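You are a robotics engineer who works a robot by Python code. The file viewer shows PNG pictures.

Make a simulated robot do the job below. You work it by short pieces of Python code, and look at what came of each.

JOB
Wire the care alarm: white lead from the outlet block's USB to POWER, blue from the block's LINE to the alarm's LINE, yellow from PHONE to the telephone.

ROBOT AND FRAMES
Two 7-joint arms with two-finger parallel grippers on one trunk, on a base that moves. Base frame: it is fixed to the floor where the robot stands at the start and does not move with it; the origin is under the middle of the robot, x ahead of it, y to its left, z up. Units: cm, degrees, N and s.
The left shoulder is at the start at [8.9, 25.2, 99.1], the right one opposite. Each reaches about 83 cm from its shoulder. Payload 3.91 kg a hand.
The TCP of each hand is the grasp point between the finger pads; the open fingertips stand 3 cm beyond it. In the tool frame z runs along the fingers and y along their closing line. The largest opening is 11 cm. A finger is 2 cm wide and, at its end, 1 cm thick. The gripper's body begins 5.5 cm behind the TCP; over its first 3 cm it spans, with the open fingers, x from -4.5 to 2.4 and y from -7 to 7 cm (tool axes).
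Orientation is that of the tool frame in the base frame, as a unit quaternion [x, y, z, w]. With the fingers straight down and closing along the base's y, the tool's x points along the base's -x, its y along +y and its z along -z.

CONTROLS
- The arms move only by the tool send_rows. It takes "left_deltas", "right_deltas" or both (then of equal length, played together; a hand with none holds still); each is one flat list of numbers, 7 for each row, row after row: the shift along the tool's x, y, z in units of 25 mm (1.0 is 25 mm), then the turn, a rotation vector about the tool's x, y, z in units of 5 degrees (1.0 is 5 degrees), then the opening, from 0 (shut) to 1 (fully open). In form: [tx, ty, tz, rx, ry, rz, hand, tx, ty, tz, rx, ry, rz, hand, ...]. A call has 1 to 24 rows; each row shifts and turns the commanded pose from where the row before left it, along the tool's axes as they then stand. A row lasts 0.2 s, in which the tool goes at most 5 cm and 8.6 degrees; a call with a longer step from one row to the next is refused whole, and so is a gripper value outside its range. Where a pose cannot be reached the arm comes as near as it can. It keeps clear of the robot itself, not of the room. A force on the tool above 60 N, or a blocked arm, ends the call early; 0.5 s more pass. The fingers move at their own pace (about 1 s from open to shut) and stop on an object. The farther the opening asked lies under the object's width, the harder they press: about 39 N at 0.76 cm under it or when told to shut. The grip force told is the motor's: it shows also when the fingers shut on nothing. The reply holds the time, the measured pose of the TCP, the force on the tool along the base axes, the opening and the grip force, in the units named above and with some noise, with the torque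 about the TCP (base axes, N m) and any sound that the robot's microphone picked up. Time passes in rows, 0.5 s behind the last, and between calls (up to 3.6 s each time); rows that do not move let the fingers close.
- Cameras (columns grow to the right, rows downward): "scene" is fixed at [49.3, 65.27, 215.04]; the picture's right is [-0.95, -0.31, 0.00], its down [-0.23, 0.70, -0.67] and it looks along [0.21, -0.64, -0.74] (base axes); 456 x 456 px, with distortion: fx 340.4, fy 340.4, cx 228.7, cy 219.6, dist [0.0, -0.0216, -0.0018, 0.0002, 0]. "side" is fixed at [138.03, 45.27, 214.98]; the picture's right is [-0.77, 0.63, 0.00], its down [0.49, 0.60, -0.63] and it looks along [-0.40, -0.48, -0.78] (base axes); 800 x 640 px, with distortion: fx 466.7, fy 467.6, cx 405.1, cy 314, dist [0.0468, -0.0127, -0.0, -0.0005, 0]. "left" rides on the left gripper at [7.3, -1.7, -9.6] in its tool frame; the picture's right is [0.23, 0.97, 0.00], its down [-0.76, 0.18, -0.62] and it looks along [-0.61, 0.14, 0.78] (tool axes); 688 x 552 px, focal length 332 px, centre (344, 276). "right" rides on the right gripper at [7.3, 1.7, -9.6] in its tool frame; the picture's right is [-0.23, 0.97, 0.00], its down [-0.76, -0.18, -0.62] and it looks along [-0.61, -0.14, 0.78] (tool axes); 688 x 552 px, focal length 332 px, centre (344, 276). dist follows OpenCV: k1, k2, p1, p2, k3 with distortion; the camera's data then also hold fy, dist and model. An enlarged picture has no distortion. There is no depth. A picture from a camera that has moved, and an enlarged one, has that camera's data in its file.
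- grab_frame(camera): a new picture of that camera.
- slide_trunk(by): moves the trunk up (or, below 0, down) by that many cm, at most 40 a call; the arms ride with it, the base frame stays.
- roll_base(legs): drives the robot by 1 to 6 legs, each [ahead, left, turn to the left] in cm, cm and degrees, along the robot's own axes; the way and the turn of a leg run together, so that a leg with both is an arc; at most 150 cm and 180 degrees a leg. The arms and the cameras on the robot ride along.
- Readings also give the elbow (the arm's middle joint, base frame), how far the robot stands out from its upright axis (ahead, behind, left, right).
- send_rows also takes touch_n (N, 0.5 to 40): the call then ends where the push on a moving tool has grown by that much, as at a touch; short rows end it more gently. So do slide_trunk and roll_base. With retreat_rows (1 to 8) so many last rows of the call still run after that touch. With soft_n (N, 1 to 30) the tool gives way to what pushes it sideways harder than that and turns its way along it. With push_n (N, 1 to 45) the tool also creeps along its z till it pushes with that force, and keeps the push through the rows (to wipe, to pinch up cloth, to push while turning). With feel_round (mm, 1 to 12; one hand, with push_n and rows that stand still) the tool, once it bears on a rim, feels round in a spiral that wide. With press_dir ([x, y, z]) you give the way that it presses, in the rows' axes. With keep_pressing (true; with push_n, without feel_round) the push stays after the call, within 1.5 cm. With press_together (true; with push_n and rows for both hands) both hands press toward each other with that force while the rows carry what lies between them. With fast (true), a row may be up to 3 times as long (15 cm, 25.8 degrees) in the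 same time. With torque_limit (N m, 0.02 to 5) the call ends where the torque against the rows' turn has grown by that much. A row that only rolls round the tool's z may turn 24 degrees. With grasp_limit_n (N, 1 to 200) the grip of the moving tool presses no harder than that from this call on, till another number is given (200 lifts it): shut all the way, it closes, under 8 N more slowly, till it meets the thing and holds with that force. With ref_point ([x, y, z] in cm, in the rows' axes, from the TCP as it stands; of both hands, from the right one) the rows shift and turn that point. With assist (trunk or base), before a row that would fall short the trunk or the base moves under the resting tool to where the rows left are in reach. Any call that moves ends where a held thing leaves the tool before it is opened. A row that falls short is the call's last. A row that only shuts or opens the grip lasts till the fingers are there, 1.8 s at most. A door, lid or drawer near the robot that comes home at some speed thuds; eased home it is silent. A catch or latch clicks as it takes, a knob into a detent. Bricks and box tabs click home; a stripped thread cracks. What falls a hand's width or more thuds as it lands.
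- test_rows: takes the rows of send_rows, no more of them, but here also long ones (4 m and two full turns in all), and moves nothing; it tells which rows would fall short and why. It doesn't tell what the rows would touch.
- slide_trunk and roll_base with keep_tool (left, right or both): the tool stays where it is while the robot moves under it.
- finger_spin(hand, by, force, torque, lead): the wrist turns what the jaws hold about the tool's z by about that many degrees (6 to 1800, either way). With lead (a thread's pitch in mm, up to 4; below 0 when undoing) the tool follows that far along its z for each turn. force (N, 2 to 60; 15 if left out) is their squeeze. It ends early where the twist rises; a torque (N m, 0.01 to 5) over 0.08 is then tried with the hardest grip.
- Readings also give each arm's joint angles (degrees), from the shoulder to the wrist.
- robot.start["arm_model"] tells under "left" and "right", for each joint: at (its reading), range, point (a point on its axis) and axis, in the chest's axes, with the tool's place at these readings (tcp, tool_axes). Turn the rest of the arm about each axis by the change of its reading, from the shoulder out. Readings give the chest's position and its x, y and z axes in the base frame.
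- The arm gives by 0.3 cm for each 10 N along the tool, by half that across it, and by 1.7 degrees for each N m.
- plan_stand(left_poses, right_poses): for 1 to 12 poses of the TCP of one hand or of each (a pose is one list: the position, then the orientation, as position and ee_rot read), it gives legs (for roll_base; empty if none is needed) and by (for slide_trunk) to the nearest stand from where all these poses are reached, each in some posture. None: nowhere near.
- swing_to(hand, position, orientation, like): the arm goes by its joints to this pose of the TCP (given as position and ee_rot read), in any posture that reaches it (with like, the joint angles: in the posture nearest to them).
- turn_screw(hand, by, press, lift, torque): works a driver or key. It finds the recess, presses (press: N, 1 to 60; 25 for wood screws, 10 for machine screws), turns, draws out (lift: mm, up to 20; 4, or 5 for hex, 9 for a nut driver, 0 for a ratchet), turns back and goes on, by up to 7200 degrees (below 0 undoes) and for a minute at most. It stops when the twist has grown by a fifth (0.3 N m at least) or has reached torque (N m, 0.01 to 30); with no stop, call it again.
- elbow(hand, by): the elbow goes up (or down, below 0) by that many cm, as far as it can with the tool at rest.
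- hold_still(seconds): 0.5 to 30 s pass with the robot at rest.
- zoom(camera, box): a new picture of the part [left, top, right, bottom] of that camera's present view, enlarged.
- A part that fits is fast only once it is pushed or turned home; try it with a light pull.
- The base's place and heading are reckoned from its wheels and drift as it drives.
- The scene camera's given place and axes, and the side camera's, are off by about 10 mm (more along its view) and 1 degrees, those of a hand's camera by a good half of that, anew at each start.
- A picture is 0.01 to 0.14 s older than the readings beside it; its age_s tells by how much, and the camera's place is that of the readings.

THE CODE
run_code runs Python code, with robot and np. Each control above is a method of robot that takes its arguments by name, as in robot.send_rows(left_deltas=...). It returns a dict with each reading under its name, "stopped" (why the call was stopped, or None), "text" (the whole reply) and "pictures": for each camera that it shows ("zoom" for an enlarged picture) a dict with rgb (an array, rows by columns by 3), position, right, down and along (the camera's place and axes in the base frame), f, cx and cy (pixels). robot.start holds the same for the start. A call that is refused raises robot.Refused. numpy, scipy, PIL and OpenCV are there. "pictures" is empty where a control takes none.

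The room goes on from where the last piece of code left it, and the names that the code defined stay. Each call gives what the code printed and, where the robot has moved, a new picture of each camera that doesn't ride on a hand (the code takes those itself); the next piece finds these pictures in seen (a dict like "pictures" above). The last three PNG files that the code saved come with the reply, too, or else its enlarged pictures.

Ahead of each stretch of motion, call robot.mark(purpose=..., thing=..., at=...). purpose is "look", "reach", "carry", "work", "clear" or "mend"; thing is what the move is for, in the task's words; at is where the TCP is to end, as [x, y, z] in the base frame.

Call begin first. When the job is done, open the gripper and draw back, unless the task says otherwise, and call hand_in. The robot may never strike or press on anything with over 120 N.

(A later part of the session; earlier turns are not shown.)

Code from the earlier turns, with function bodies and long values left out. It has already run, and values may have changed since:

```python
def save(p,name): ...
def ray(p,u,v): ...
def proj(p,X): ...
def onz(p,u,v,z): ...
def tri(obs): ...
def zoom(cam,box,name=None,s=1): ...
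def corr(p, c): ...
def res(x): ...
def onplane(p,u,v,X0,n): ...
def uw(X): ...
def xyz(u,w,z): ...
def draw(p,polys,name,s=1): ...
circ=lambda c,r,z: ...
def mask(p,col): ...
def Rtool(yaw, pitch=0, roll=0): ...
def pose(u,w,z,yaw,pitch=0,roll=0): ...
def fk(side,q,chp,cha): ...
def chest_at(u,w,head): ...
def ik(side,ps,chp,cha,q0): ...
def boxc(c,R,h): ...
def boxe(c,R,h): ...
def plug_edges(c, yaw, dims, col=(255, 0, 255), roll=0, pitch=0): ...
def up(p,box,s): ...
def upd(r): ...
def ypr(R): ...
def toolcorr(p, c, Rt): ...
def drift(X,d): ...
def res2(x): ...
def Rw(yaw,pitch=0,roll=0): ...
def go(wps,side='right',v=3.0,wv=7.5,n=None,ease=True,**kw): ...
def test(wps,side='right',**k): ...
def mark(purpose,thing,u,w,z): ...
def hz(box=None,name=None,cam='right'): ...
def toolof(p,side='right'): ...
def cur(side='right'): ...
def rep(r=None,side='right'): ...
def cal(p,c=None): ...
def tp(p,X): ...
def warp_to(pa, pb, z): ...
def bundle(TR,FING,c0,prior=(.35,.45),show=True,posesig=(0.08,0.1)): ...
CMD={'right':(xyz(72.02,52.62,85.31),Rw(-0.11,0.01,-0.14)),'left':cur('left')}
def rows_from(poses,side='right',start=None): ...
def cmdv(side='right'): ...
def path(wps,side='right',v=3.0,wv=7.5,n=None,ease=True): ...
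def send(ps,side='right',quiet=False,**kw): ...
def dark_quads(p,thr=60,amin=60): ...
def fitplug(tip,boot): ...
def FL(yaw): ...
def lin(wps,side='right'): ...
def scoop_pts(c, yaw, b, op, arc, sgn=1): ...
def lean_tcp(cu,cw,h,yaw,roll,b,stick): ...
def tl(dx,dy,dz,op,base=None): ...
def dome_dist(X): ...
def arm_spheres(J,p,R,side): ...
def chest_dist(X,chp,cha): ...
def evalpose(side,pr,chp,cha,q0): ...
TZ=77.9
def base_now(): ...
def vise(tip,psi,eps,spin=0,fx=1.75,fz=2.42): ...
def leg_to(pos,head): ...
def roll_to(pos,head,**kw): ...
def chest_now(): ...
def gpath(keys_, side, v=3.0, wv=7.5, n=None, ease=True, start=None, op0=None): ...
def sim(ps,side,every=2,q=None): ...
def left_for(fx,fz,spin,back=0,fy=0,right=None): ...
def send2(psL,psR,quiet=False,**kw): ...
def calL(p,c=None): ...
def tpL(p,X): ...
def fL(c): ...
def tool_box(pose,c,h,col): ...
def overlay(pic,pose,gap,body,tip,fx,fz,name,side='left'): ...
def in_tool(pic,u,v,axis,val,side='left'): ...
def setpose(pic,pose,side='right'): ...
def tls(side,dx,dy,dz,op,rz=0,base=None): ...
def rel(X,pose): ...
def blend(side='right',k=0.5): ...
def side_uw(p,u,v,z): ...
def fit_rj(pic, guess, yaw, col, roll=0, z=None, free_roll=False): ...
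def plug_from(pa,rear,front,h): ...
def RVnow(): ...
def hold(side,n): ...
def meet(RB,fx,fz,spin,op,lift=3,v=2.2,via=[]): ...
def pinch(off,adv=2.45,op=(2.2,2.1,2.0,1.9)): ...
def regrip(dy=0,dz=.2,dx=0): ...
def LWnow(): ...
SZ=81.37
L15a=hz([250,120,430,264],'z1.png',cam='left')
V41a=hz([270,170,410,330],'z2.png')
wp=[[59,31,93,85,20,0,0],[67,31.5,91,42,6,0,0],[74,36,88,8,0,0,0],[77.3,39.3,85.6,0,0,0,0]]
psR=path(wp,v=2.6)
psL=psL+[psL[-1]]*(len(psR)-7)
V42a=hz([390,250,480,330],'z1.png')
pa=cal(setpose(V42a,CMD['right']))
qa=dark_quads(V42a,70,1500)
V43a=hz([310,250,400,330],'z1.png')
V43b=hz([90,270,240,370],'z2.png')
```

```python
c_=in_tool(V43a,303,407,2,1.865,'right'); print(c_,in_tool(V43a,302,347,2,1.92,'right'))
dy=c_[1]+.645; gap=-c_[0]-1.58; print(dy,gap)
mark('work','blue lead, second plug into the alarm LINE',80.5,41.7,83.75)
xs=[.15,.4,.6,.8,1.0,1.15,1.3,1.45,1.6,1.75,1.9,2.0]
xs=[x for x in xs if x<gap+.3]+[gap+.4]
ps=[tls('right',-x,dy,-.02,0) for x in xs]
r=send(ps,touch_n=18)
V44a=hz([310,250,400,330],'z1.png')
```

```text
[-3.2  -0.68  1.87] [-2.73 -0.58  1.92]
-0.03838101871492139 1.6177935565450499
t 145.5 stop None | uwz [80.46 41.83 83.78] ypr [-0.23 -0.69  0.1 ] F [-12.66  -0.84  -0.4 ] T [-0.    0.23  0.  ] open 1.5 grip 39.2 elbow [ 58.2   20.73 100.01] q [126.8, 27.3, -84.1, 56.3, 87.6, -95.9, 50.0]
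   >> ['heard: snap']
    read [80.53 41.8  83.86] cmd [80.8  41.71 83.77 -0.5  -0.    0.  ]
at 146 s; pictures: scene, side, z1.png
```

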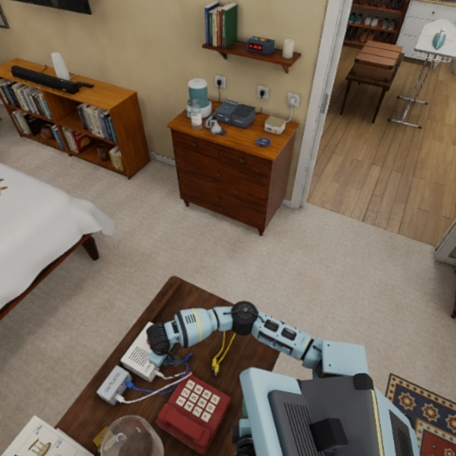

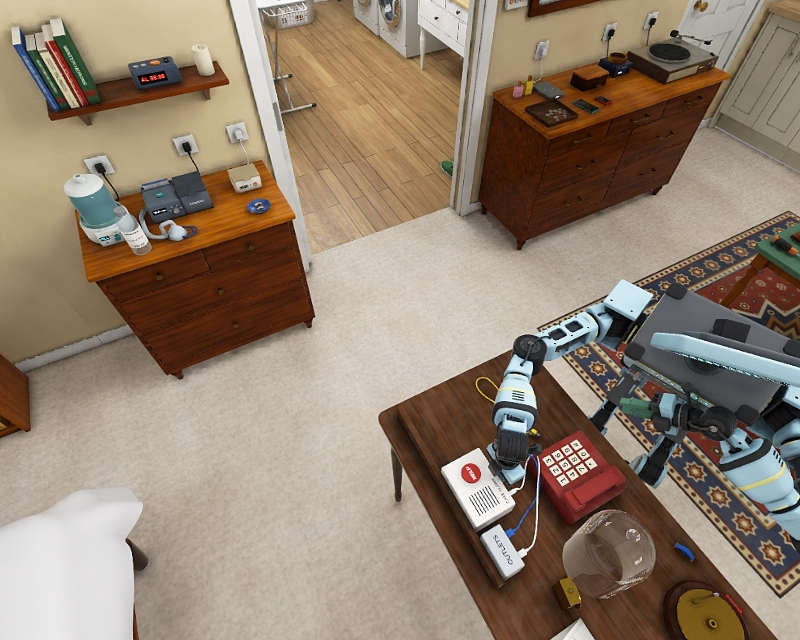

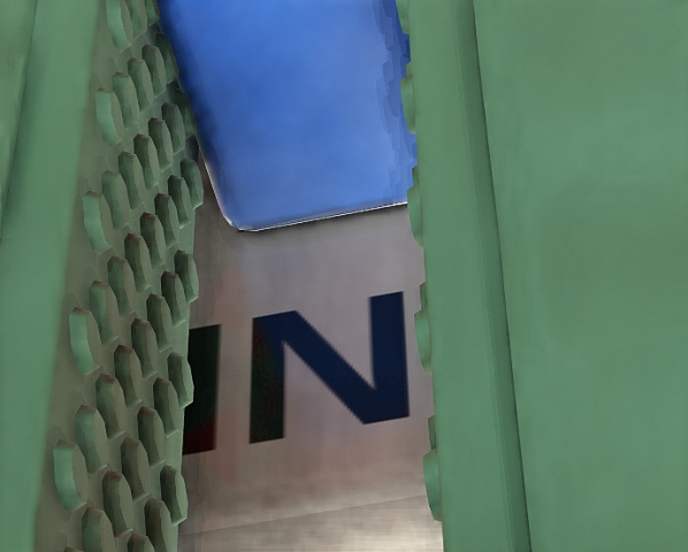

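```python
ps=[tls('right',dx,.02,0,0) for dx in (.25,.45,.56)]
r=send(ps+[ps[-1]]*2)
V45a=hz([310,250,400,330],'z1.png'); L16=hz(name='l.png',cam='left'); Cf=zoom('scene',[150,320,250,420],'z3.png',2)
```

```text
t 146.6 stop None | uwz [80.38 41.72 83.76] ypr [-0.5   0.11  0.14] F [ 1.97  0.88 -0.8 ] T [ 0.02 -0.05  0.06] open 1.5 grip 39.1 elbow [58.79 19.65 99.8 ] q [126.7, 28.1, -83.9, 58.3, 87.1, -95.4, 51.2]
    read [80.49 41.8  83.83] cmd [80.24 41.74 83.77 -0.5  -0.    0.  ]
at 147 s; pictures: scene, side, z1.png, l.png, z3.png
```

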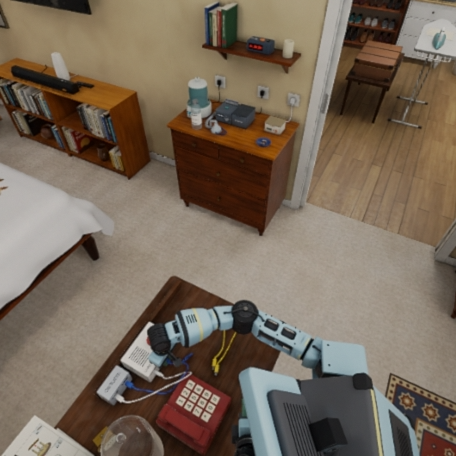

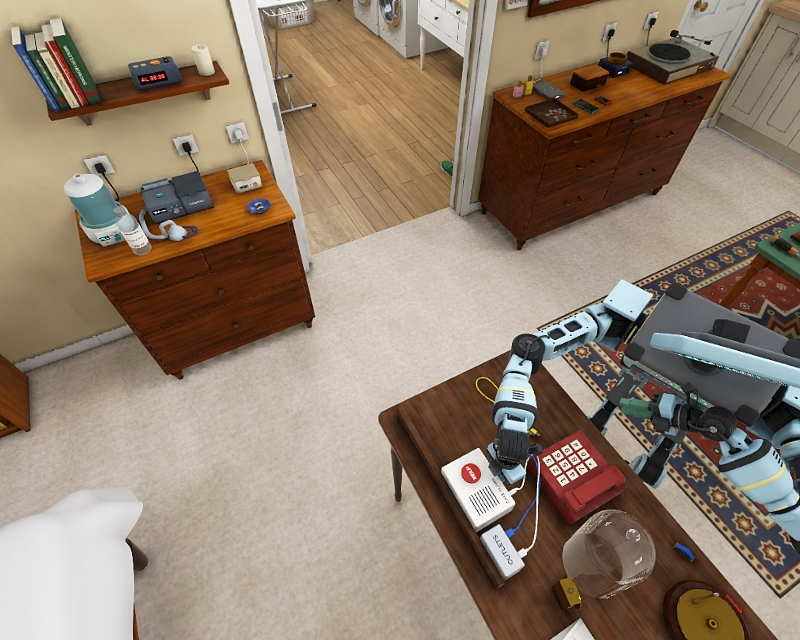

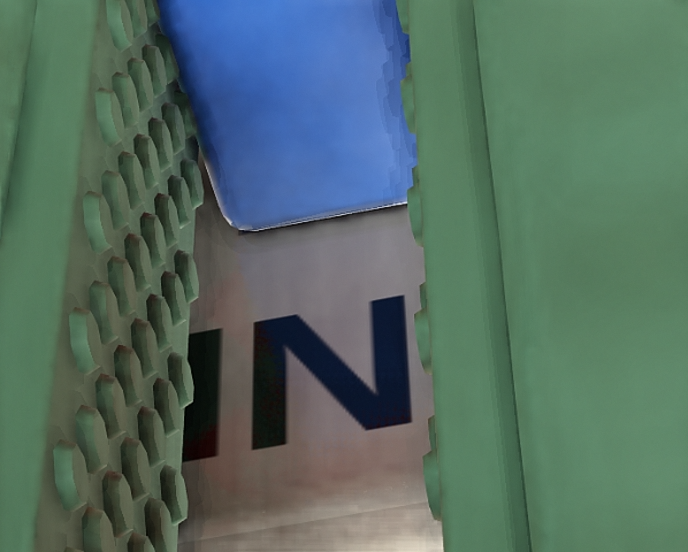

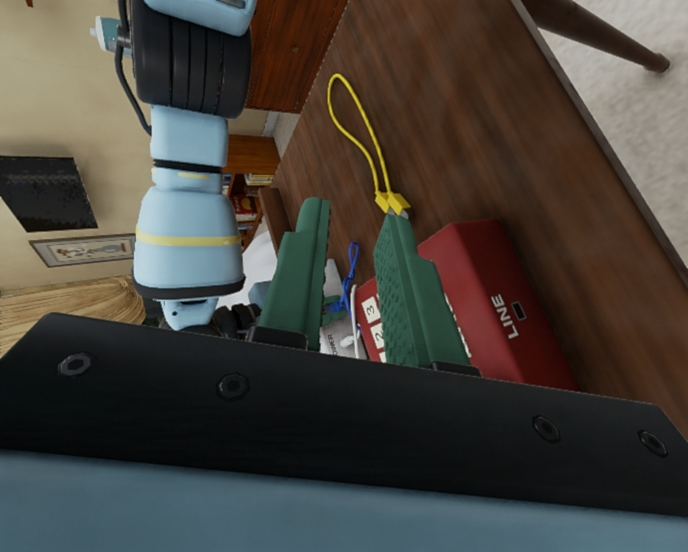

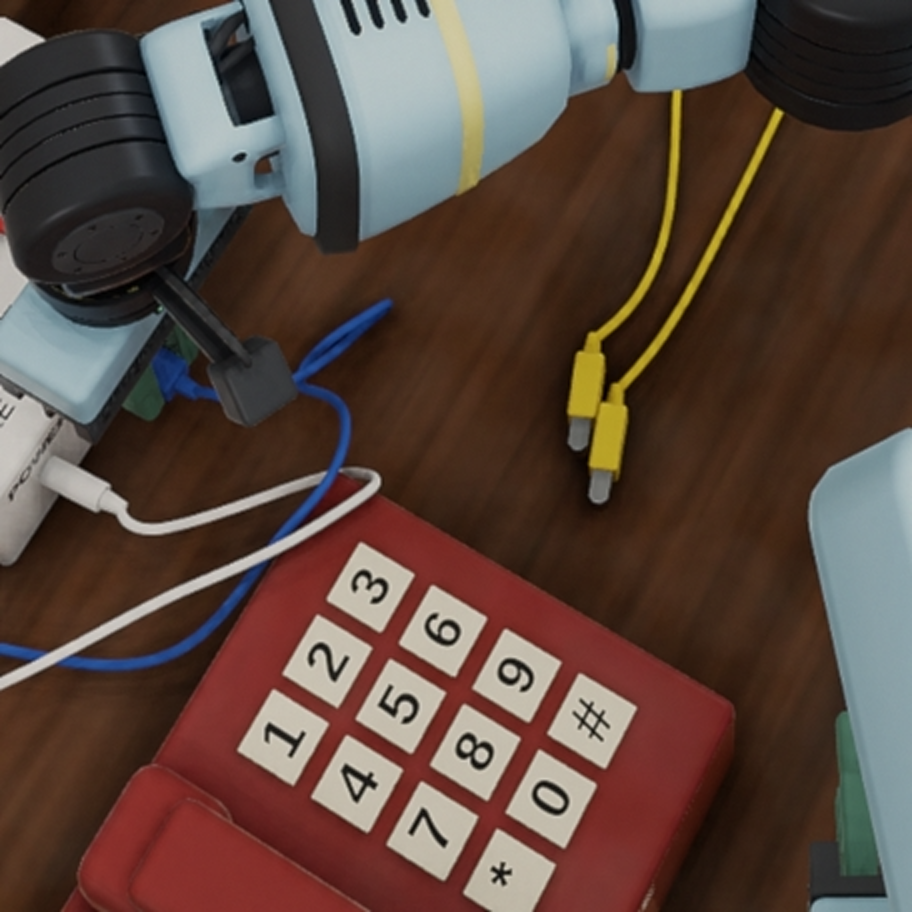

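```python
mark('clear','blue lead, second plug',80,41,91.5)
send([tls('right',-.12,0,0,2.6)],quiet=True)
mark('reach','yellow lead, first plug',63.9,31.8,82)
wp=[[80.3,41.7,87,0,0,0,2.6],[78,39.5,92.5,12,0,0,2.4],[70,34,92,60,0,0,2.2],[63.9,31.8,86.3,105,0,0,2.2]]
go(wp,v=3,wv=8)
V46=hz(name='r.png'); V46a=hz([290,130,440,270],'z1.png'); Sg=zoom('side',[470,400,580,540],'z2.png')
```

```text
t 151.7 stop None | uwz [63.96 31.77 86.22] ypr [104.89   0.03   0.11] F [-0.17  0.88  0.3 ] T [-0.04  0.    0.02] open 2.2 grip 0.0 elbow [53.36  3.32 99.92] q [125.9, 58.3, -79.0, 112.6, 94.2, -100.0, -29.6]
    read [63.86 31.67 86.31] cmd [ 63.9  31.8  86.3 105.   -0.    0. ]
at 152 s; pictures: scene, side, r.png, z1.png, z2.png
```

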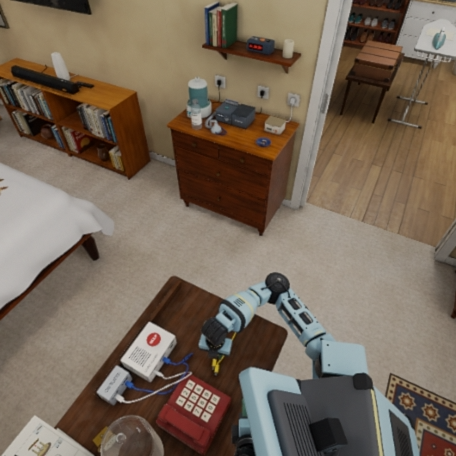

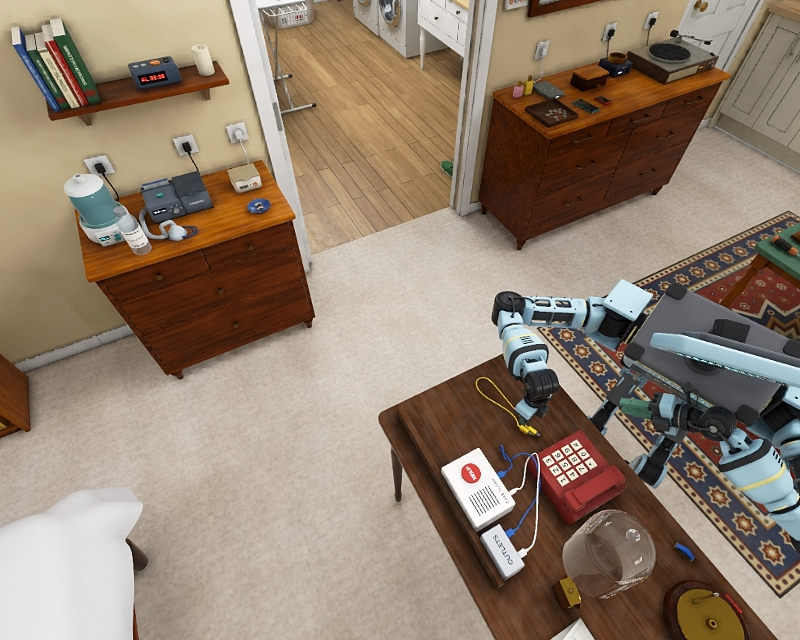

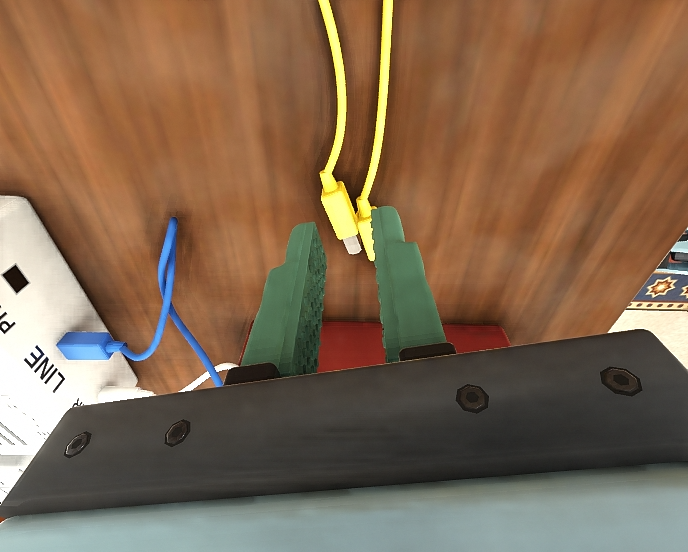

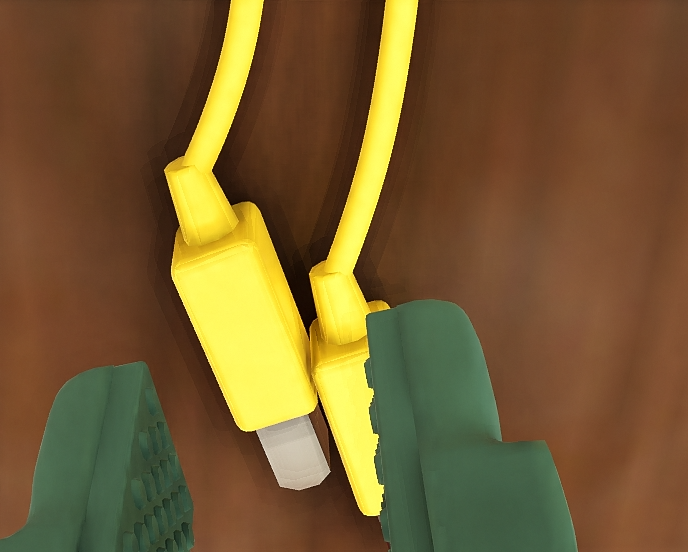

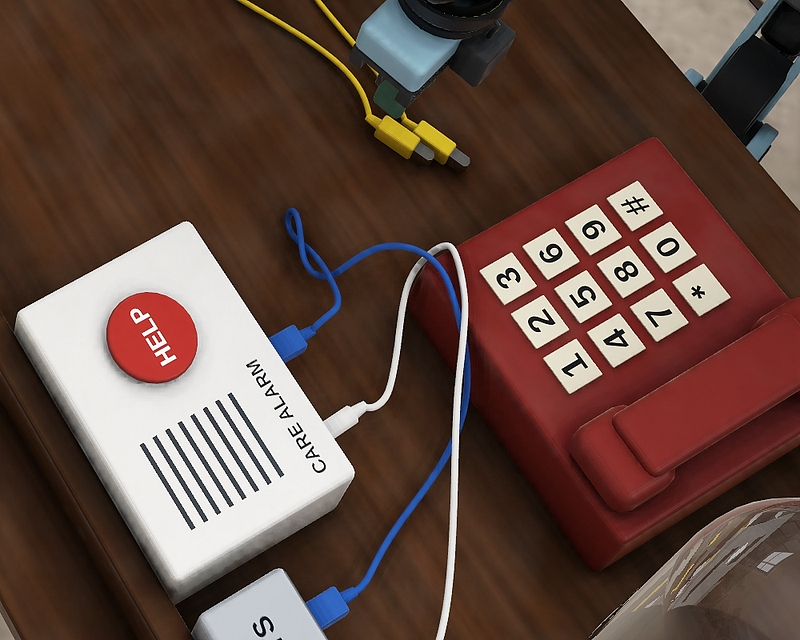

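```python
pa=cal(setpose(V46a,CMD['right']))
g,yw=plug_from(pa,(214,258),(281,422),1.5)
f_,l_=FL(yw); rear=uw(onz(pa,214,258,TZ+1.5))[:2]
for n,(u,v,h) in {'y2 boot end':(331,268,.78),'y2 rear top right corner':(313,368,1.5),'y2 front top right':(364,513,1.5),'y2 cable a':(362,200,.7),'y2 cable b':(387,100,.5)}.items():
    d=uw(onz(pa,u,v,TZ+h))[:2]-rear; print(n,round(d@f_,2),round(d@l_,2))
pf=cal(setpose(V46,CMD['right']))
def cable_pt(pH,uh,vh,pS,us,vs):
    best=None
    for z in np.arange(78,92,.05):
        e=np.linalg.norm(uw(onz(pH,uh,vh,z))[:2]-(side_uw(pS,us,vs,z)[:2]+[.45,-.5]))
        if best is None or e<best[0]: best=(e,uw(onz(pH,uh,vh,z)))
    return best
print('blue curl end',cable_pt(pf,174,218,Sg,292,209),'crossing',cable_pt(pf,167,300,Sg,330,277))
```

```text
rear [64.66 31.89 79.4 ] front [63.72 34.36 79.4 ] len 2.645921568651149 yaw 110.78109652202346 grip [64.3  32.83]
y2 boot end 0.98 1.31
y2 rear top right corner 1.97 0.7
y2 front top right 4.56 0.64
y2 cable a 0.23 1.99
y2 cable b -0.86 2.67
blue curl end (np.float64(0.10734839535705806), array([73.75, 33.92, 78.4 ])) crossing (np.float64(0.27200087071094803), array([75.12, 38.98, 79.85]))
at 152 s; pictures: none, as the robot has not moved
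```

```python
g=rear+f_*0.72; zg=TZ+3+1.12
mark('reach','yellow lead, first plug',g[0],g[1],zg)
r=go([[g[0],g[1],83.2,yw,0,0,2.0],[g[0],g[1],zg,yw,0,0,1.9]],v=1.2)
r=send(lin([[g[0],g[1],zg,yw,0,0,0]]),quiet=True,grasp_limit_n=22); rep(r)
V47a=hz([270,170,410,330],'z1.png')
overlay(V47a,toolof(V47a),1.15,(2.6,1.2,1.55),(1.3,.8,1.16),1.88,3.35,'z1.png','right')
```

```text
t 153.4 stop None | uwz [64.46 32.53 82.02] ypr [110.48   0.02   0.07] F [-1.24 -0.44  4.4 ] T [0.   0.1  0.01] open 1.9 grip 0.9 elbow [53.66  3.53 98.64] q [123.0, 57.5, -82.5, 112.0, 90.3, -95.0, -35.5]
    read [64.28 32.41 82.16] cmd [ 64.4   32.56  82.02 110.78  -0.     0.  ]
t 154.6 stop None | uwz [64.47 32.56 82.05] ypr [110.44  -0.06   0.12] F [-1.1 -0.1  4.8] T [-0.09 -0.02 -0.04] open 1.15 grip 17.6 elbow [53.92  3.71 98.19] q [123.0, 57.5, -82.5, 112.0, 90.3, -95.2, -35.4]
at 155 s; pictures: scene, side, z1.png
```

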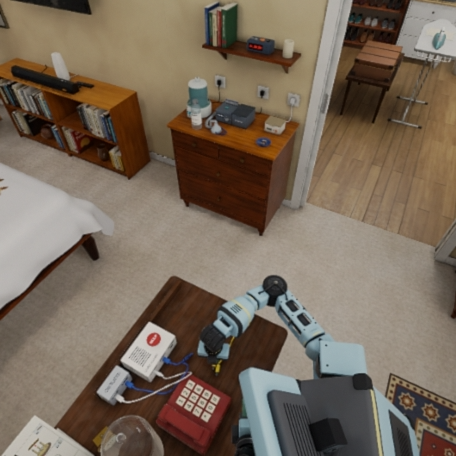

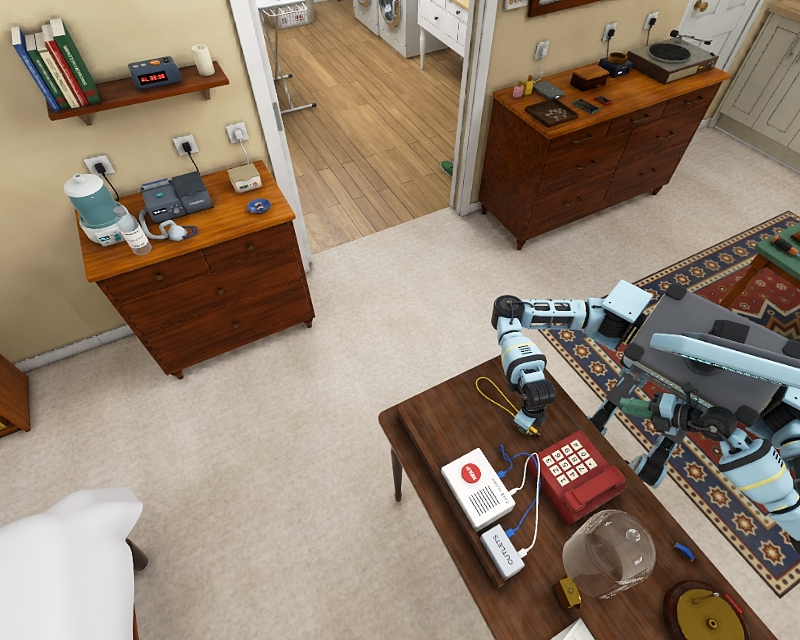

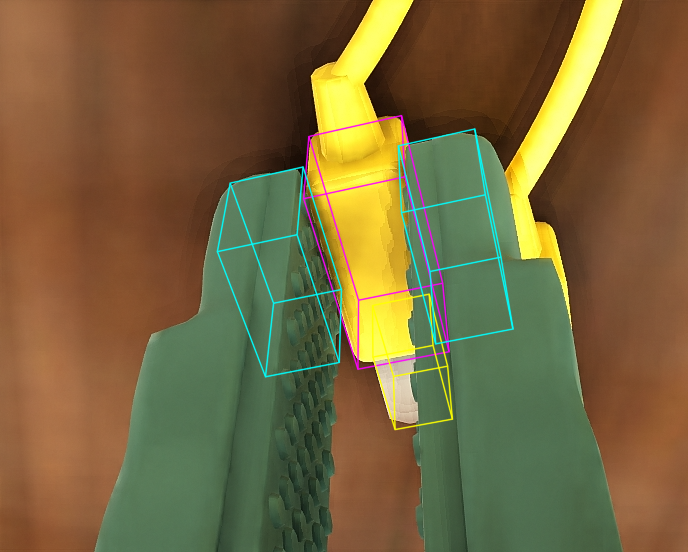

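```python
RB=RVnow(); RB=(RB[0]+xyz(5*.937,5*.35,0.5),RB[1]); print(uw(RB[0]))
mark('carry','yellow lead, first plug: to the left hand',*uw(RB[0]))
psL,psR=meet(RB,2.03,3.35,90,2.2,lift=2.5,v=2.0)
sim(psL,'left',4)
print(len(psR),robot.test_rows(left_deltas=rows_from(psL,'left'),right_deltas=rows_from(psR,'right'))['text'])
r=send2(psL,psR)
L17a=hz([250,120,430,264],'z1.png',cam='left'); V48a=hz([270,170,410,330])
overlay(setpose(L17a,CMD['left'],'left'),CMD['right'],1.13,(2.6,1.2,1.55),(1.3,.8,1.16),1.86,3.35,'z2.png')
overlay(V48a,toolof(V48a),1.15,(2.6,1.2,1.55),(1.3,.8,1.16),1.88,3.35,'z3.png','right')
```

```text
[58.66 34.28 94.3 ]
0 [ 44.3  47.5 100.5] err 0.0 q [128.  27. -69. 132.  78. -51. 122.] elbow [ 32.  91. 101.] wrist [ 36.  62. 110.] dome 22.6 chest 1.6 low 93.3
4 [46.6 46.2 99.3] err 0.0 q [127.  24. -71. 128.  76. -50. 120.] elbow [ 33.  90. 101.] wrist [ 39.  61. 109.] dome 20.4 chest 2.9 low 93.3
8 [52.5 42.8 96.3] err 0.0 q [124.  16. -76. 115.  73. -46. 114.] elbow [36. 86. 99.] wrist [ 45.  57. 106.] dome 15.4 chest 7.4 low 92.9
10 [54.7 41.5 95.2] err 0.0 q [123.  13. -77. 110.  73. -45. 111.] elbow [37. 84. 98.] wrist [ 47.  56. 105.] dome 13.7 chest 9.3 low 92.2
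11 every row is in reach
t 157.2 stop None | uwz [54.54 41.34 94.94] ypr [ 28.66  -0.02 -60.  ] F [ 0.49 -0.42  0.3 ] T [-0.    0.02  0.  ] open 2.17 grip 0.0 elbow [36.89 84.46 97.65] q [122.8, 12.8, -77.2, 110.5, 72.1, -45.0, 111.6]
    read [54.55 41.39 94.98] cmd [ 54.73  41.47  95.16  28.6   -0.   -60.  ]
t 157.2 stop None | uwz [58.62 34.35 94.37] ypr [118.84  29.9    0.06] F [-0.85 -0.87 -1.  ] T [0.   0.03 0.  ] open 1.14 grip 23.4 elbow [ 50.79  -0.11 100.1 ] q [125.6, 65.4, -67.9, 113.9, 120.7, -88.8, -44.4]
    read [58.65 34.35 94.41] cmd [ 58.66  34.28  94.3  118.6   30.     0.  ]
at 157 s; pictures: scene, side, z1.png, z2.png, z3.png
```

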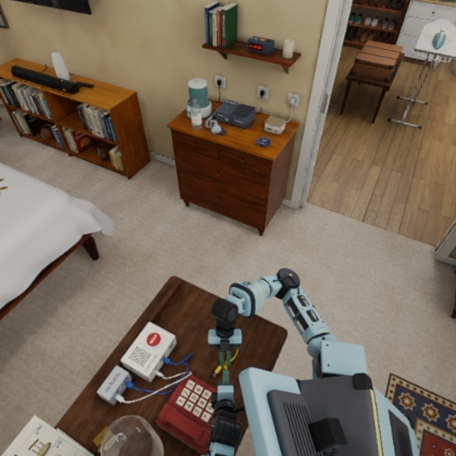

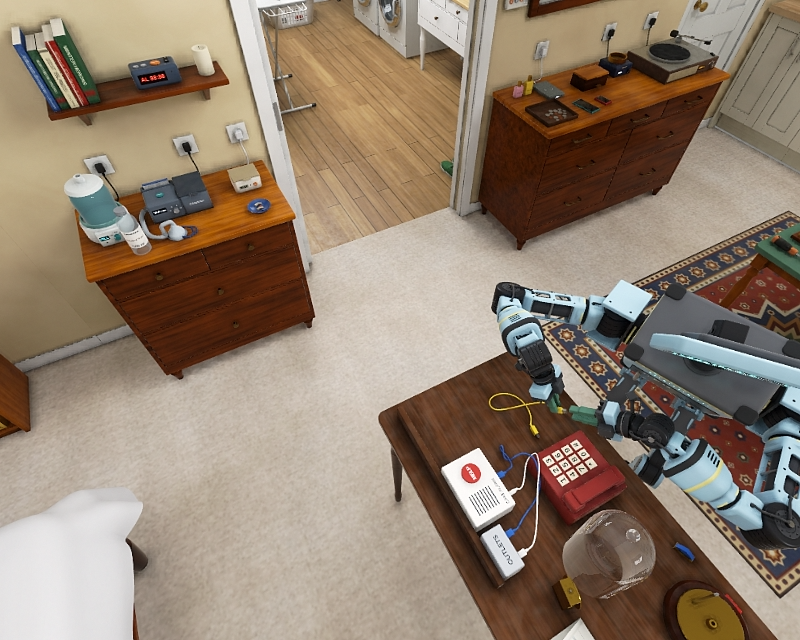

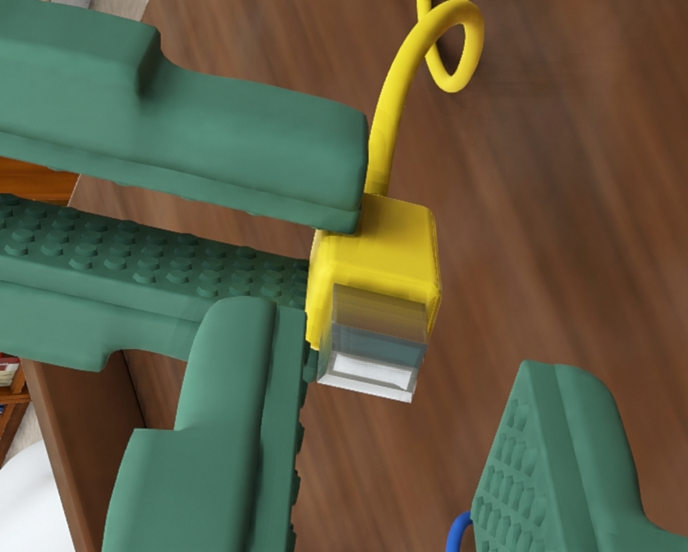

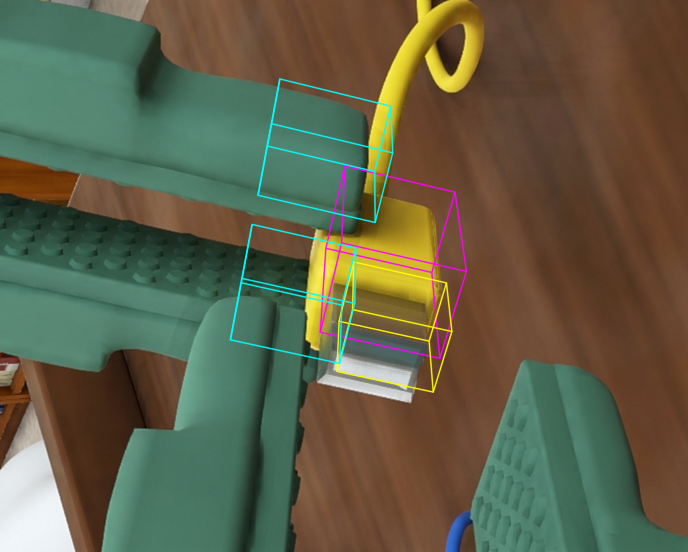

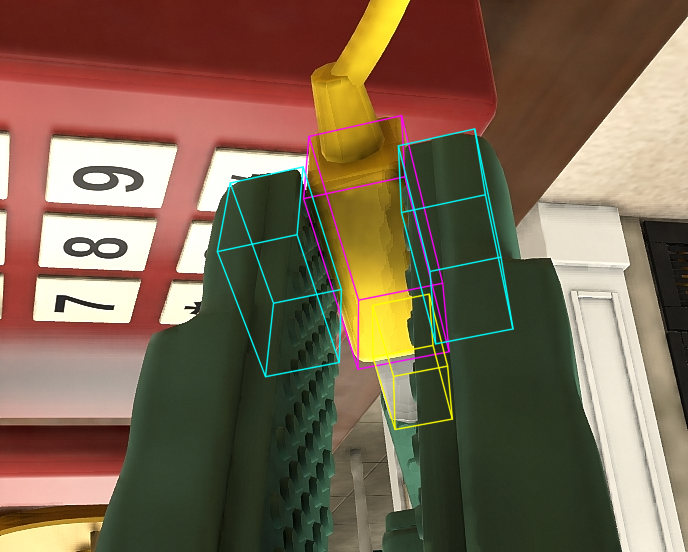

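```python
off=in_tool(L17a,371,370,2,4.35); print(off)
blend('left',.7)
mark('reach','yellow lead, first plug: left hand to its metal tip',*uw(tls('left',0,0,2.45,0)[0]))
r=pinch(off)
if 0.95<r['left_opening']<1.25:
    mark('work','yellow lead, first plug: quarter turn',*uw(CMD['left'][0]))
    send([tls('right',0,0,0,2.9)],'right',quiet=True)
    send([tls('left',0,0,0,0,rz=a) for a in (14,36,58,78,90)],'left')
    L18a=hz([250,140,430,284],'z1.png',cam='left'); V49a=hz([260,150,430,300],'z2.png')
    overlay(V49a,toolof(V49a),2.9,(2.6,1.55,1.2),(1.3,1.16,.8),1.86,3.35,'z2.png','right')
```

```text
[-0.28 -0.19  4.35]
t 159.6 stop None | uwz [55.98 39.48 94.01] ypr [ 28.68  -0.24 -59.91] F [ 0.34  2.   -0.1 ] T [ 0.05 -0.04  0.02] open 1.08 grip 19.5 elbow [37.86 82.32 96.98] q [121.9, 9.1, -78.0, 106.2, 71.0, -44.4, 110.6]
t 159.6 stop None | uwz [58.64 34.27 94.4 ] ypr [118.78  30.08  -0.04] F [ 0.82 -0.56  1.  ] T [ 0.03  0.02 -0.04] open 1.14 grip 23.1 elbow [ 50.79  -0.11 100.1 ] q [125.6, 65.4, -67.9, 113.8, 120.8, -88.8, -44.5]
t 161.7 stop None | uwz [56.06 39.44 93.97] ypr [-61.25  59.87   0.05] F [-0.09 -0.63  0.4 ] T [0.01 0.01 0.01] open 1.08 grip 19.0 elbow [ 37.05  82.9  104.24] q [135.4, 10.3, -91.6, 106.2, 74.9, -30.5, 27.7]
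    read [55.9  39.58 94.16] cmd [ 55.91  39.58  93.96 -61.4   60.    -0.  ]
at 162 s; pictures: scene, side, z1.png, z2.png
```

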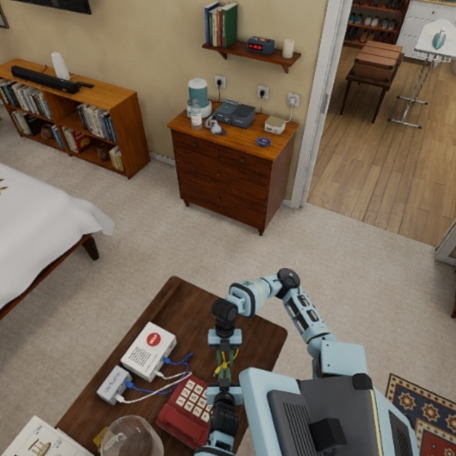

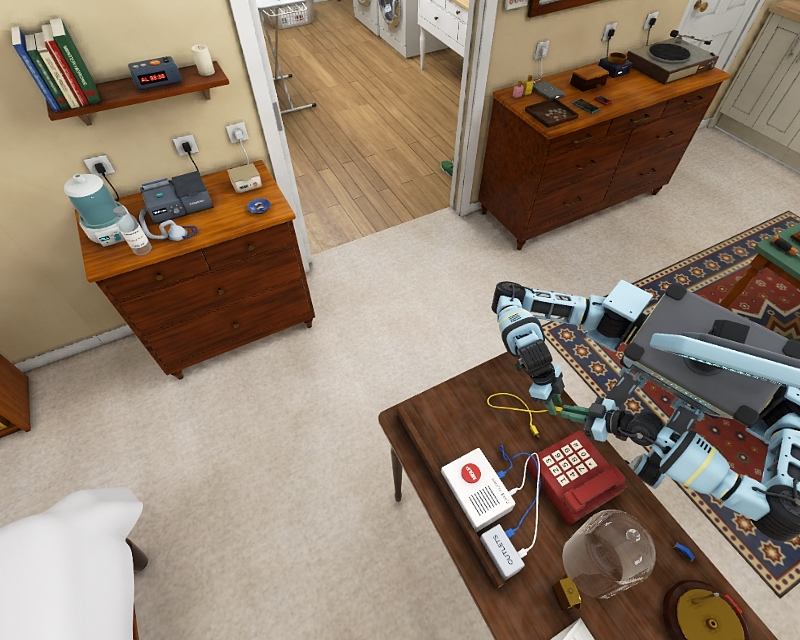

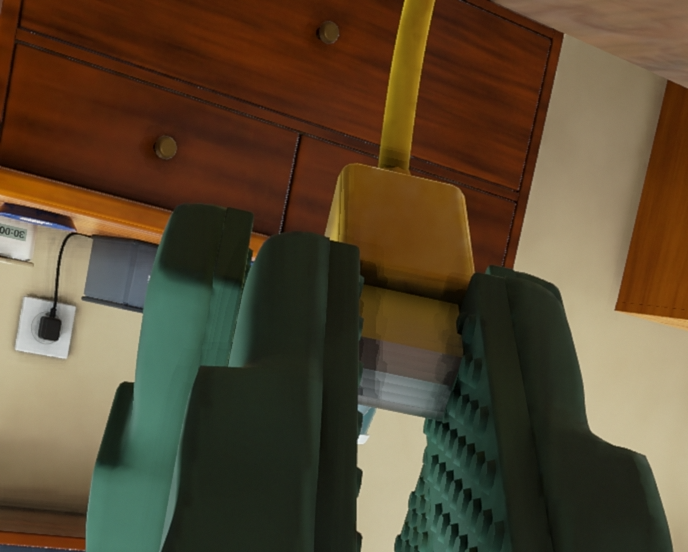

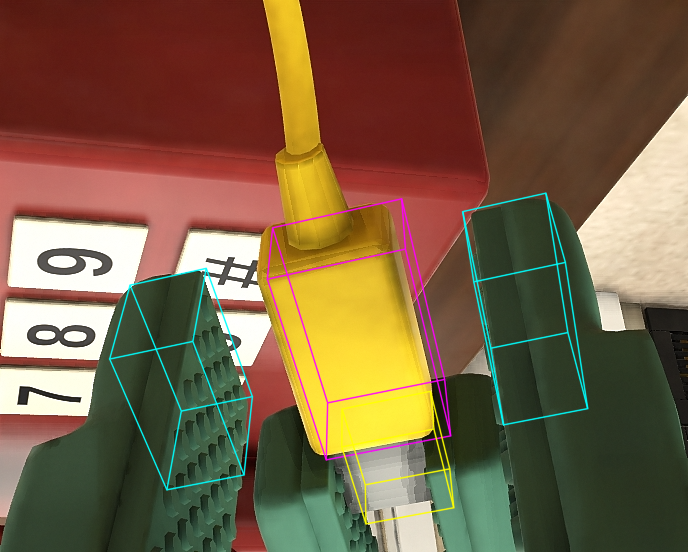

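```python
mark('reach','yellow lead, first plug',*uw(tls('right',-.28,-.15,.98,0)[0]))
b_=CMD['right']
send([tls('right',-.14,-.08,.5,2.6,base=b_),tls('right',-.28,-.15,.98,2.3,base=b_)],quiet=True)
regrip(0,0,0)
L19a=hz([250,120,430,264],'z1.png',cam='left'); V50a=hz([270,170,410,330],'z2.png')
overlay(setpose(L19a,CMD['left'],'left'),CMD['right'],1.46,(2.6,1.55,1.2),(1.3,1.16,.8),1.57,2.32,'z1.png')
overlay(V50a,toolof(V50a),1.46,(2.6,1.55,1.2),(1.3,1.16,.8),1.57,2.32,'z2.png','right')
mark('carry','yellow lead, first plug to PHONE',80.5,36.2,83.75)
wp=[[62.5,32,93.5,85,20,0,0],[69,31,91.5,42,6,0,0],[75,32.5,88.5,8,0,0,0],[77.3,33.2,85.8,0,0,0,0]]
psR=path(wp,v=2.6); psL=gpath([(LWnow()+xyz(2,0,0),CMD['left'][1],2.2)],'left',n=7); psL=psL+[psL[-1]]*(len(psR)-7)
print(len(psR),robot.test_rows(left_deltas=rows_from(psL[:24],'left'),right_deltas=rows_from(psR[:24],'right'))['text'])
r=send2(psL,psR)
V51=hz(name='r.png')
```

```text
t 163.7 stop None | uwz [58.46 35.03 93.73] ypr [118.86  30.01   0.12] F [-1.75 -1.55  0.1 ] T [-0.03  0.03  0.06] open 1.49 grip 37.9 elbow [ 51.21   0.1  100.05] q [125.1, 64.7, -68.6, 114.4, 119.9, -87.5, -44.1]
t 163.7 stop None | uwz [55.98 39.47 94.07] ypr [-61.21  59.83   0.13] F [2.29 1.34 0.2 ] T [0.03 0.01 0.13] open 1.08 grip 19.5 elbow [ 37.05  82.9  104.24] q [135.4, 10.3, -91.5, 106.2, 74.8, -30.6, 27.9]
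21 every row is in reach
t 169.9 stop None | uwz [ 46.29  47.48 100.73] ypr [-61.61  59.94   0.18] F [ 0.32  0.47 -0.2 ] T [0.01 0.02 0.01] open 2.2 grip 0.1 elbow [ 29.37  91.5  108.45] q [143.5, 29.5, -85.2, 128.2, 83.6, -35.1, 31.0]
    read [ 46.16  47.48 100.74] cmd [ 46.35  47.51 100.5  -61.4   60.    -0.  ]
t 169.9 stop None | uwz [77.43 33.08 85.93] ypr [ 0.17 -0.1  -0.09] F [-0.37 -0.17 -0.7 ] T [-0.01 -0.02 -0.02] open 1.49 grip 39.2 elbow [ 56.98  10.47 100.53] q [128.2, 44.5, -83.5, 77.4, 89.8, -98.1, 53.5]
    read [77.31 33.2  86.  ] cmd [77.3 33.2 85.8 -0.  -0.   0. ]
at 170 s; pictures: scene, side, z1.png, z2.png, r.png
```

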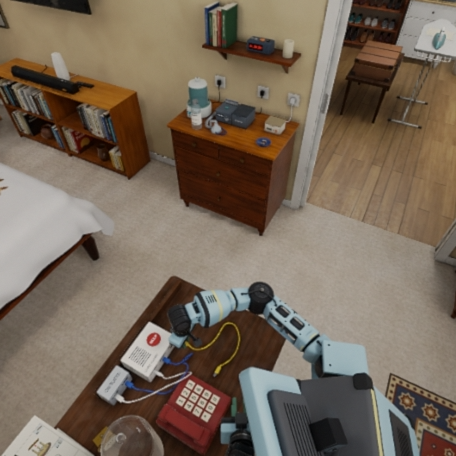

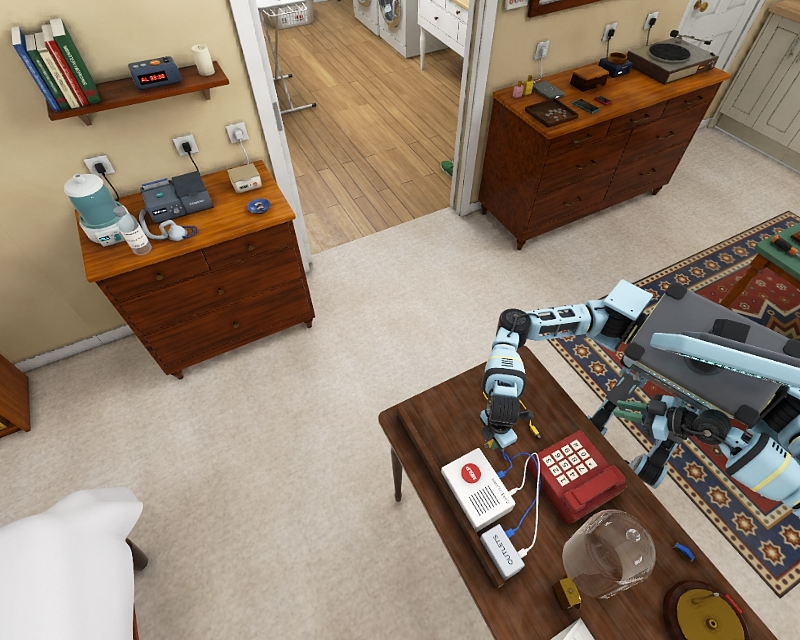

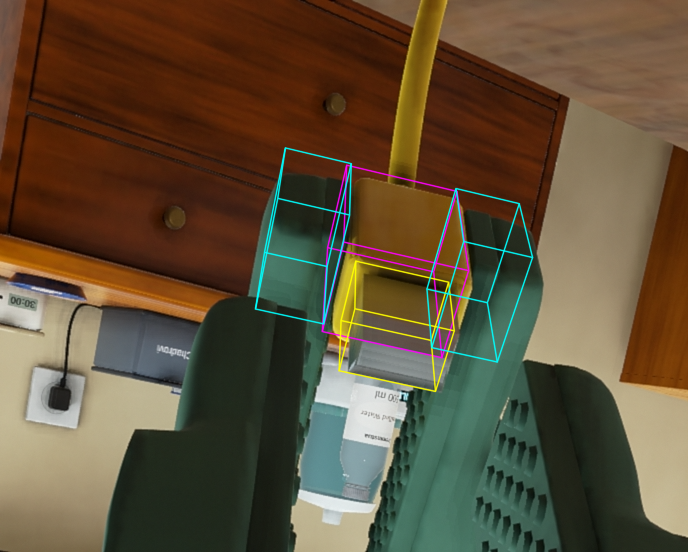

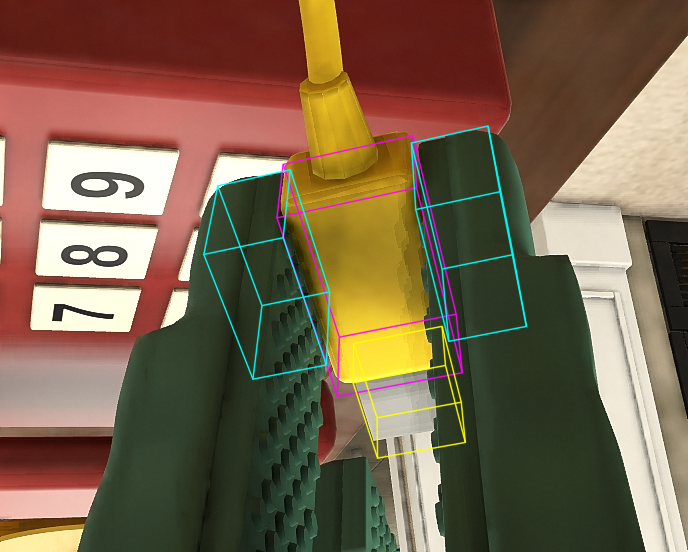

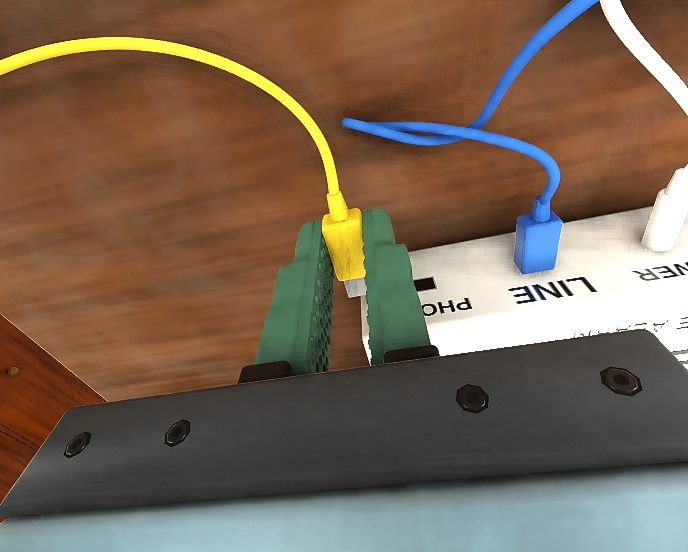

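```python
blend('right',.5); print(cmdv())
V51a=hz([390,250,480,330],'z1.png'); pa=cal(setpose(V51a,CMD['right'])); qa=[o for o in dark_quads(V51a,70,5000)]; print(qa)
SZ=81.44
cs=np.array(qa[0][2]); right2=cs[np.argsort(-cs[:,0])[:2]]; lo=right2[np.argmin(right2[:,1])]; hi=right2[np.argmax(right2[:,1])]
A_=uw(onz(pa,*lo,SZ-.455)); B_=uw(onz(pa,*hi,SZ+.455)); print(A_,B_)
su=(A_[0]+B_[0])/2; sw=(A_[1]+B_[1])/2-.645; print(su,sw)
assert 81.7<su<82.5 and 35.7<sw<36.7
go([[78.1,35.2,84.5,-.3,0,0,0],[su-.55-2.87,sw,SZ+2.46,-.5,0,0,0]],v=1.0)
V52a=hz([310,250,400,330],'z2.png')
```

```text
[77.33 33.17 85.88 -0.   -0.    0.  ]
[([271.2, 237.0], 10530, [[326, 190], [197, 210], [199, 235], [218, 285], [348, 263]])]
[82.18 36.7  80.98] [82.14 36.69 81.89]
82.1622813751107 36.04973293549062
t 171.3 stop None | uwz [78.67 35.94 83.97] ypr [-0.24 -0.21  0.06] F [-0.15  0.28 -0.7 ] T [-0.01 -0.02  0.01] open 1.49 grip 38.9 elbow [ 57.65  13.31 100.21] q [128.5, 39.3, -86.5, 71.2, 90.1, -95.2, 52.9]
    read [78.72 35.85 83.98] cmd [78.74 36.05 83.9  -0.5  -0.    0.  ]
at 171 s; pictures: scene, side, z1.png, z2.png
```

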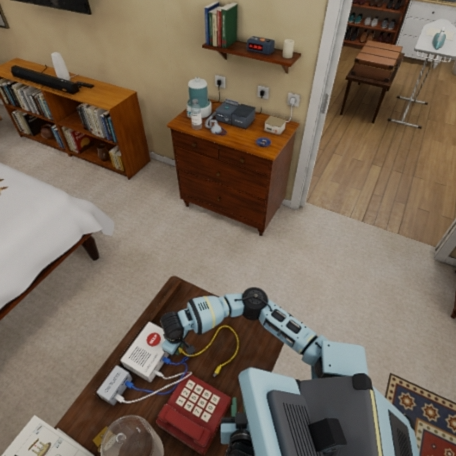

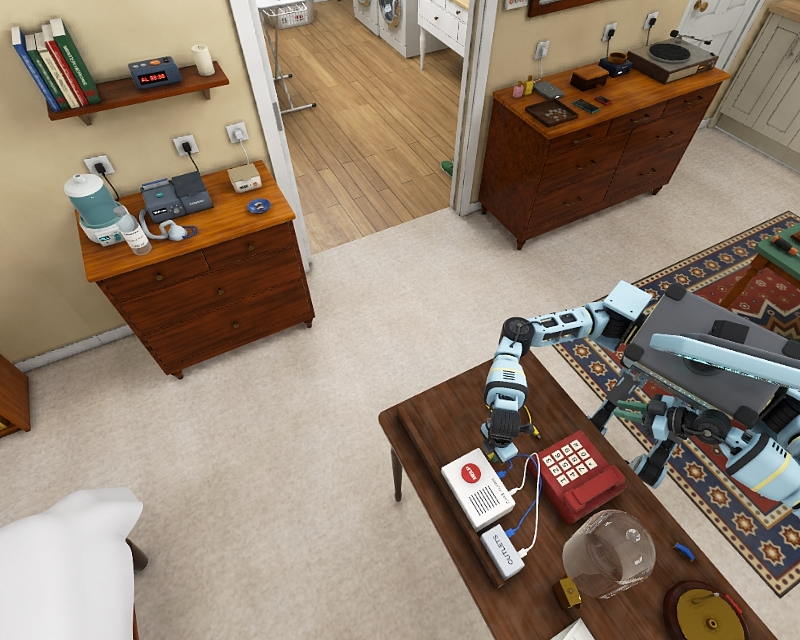

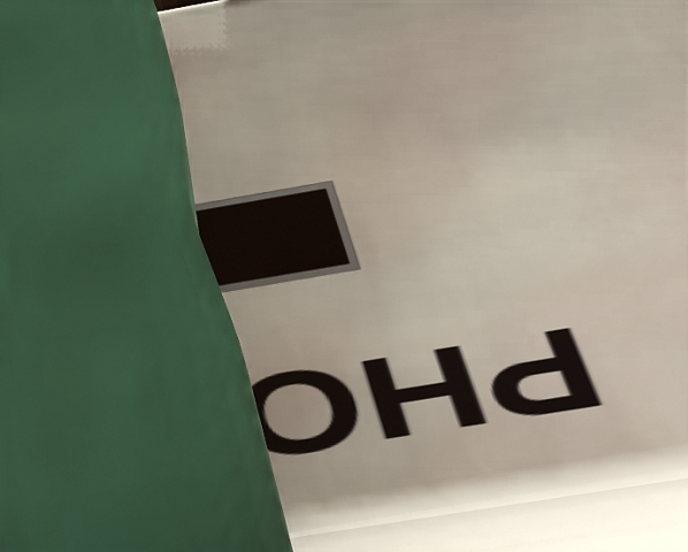

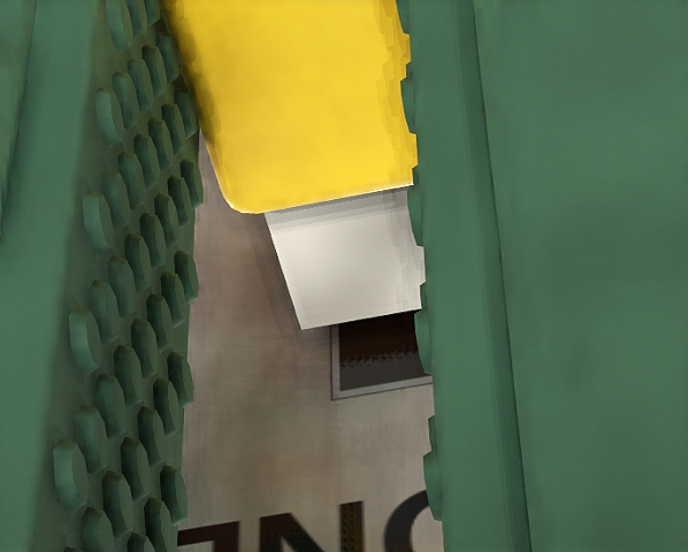

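```python
c_=in_tool(V52a,340,390,2,2.005,'right'); t_=in_tool(V52a,302,329,2,2.06,'right'); print(c_,t_)
dy=c_[1]-(t_[1]-.065); gap=-c_[0]-1.58; print(dy,gap)
mark('work','yellow lead, first plug into PHONE',80.5,36.2,83.9)
xs=[.1,.35,.6,.8,1.0,1.15,1.3,1.42,1.54,1.66,1.78,1.9,2.0]
xs=[x for x in xs if x<gap+.3]+[gap+.4]
ps=[tls('right',-x,dy,0,0) for x in xs]; goal=ps[-1]
r=send(ps,touch_n=8.2)
V53a=hz([310,250,400,330],'z1.png')
```

```text
[-3.24 -0.44  2.  ] [-2.7  -0.57  2.06]
0.194063886141719 1.6564540914465145
t 173.9 stop stopped in row 11 (right hand): the force on the tool changed by as much as was asked; the commanded pose now lies on the row's line, as far along as the tool got | uwz [79.9  36.18 83.92] ypr [-0.23 -0.39  0.02] F [-2.57 -1.5   0.8 ] T [-0.07  0.06 -0.03] open 1.49 grip 38.8 elbow [ 58.22  14.89 100.03] q [128.3, 37.1, -86.2, 66.2, 89.7, -95.5, 50.1]
   >> ["stopped in row 11 (right hand): the force on the tool changed by as much as was asked; the commanded pose now lies on the row's line, as far along as the tool got"]
    read [79.95 36.15 84.07] cmd [79.9  36.18 83.92 -0.23 -0.39  0.02]
at 174 s; pictures: scene, side, z1.png
```

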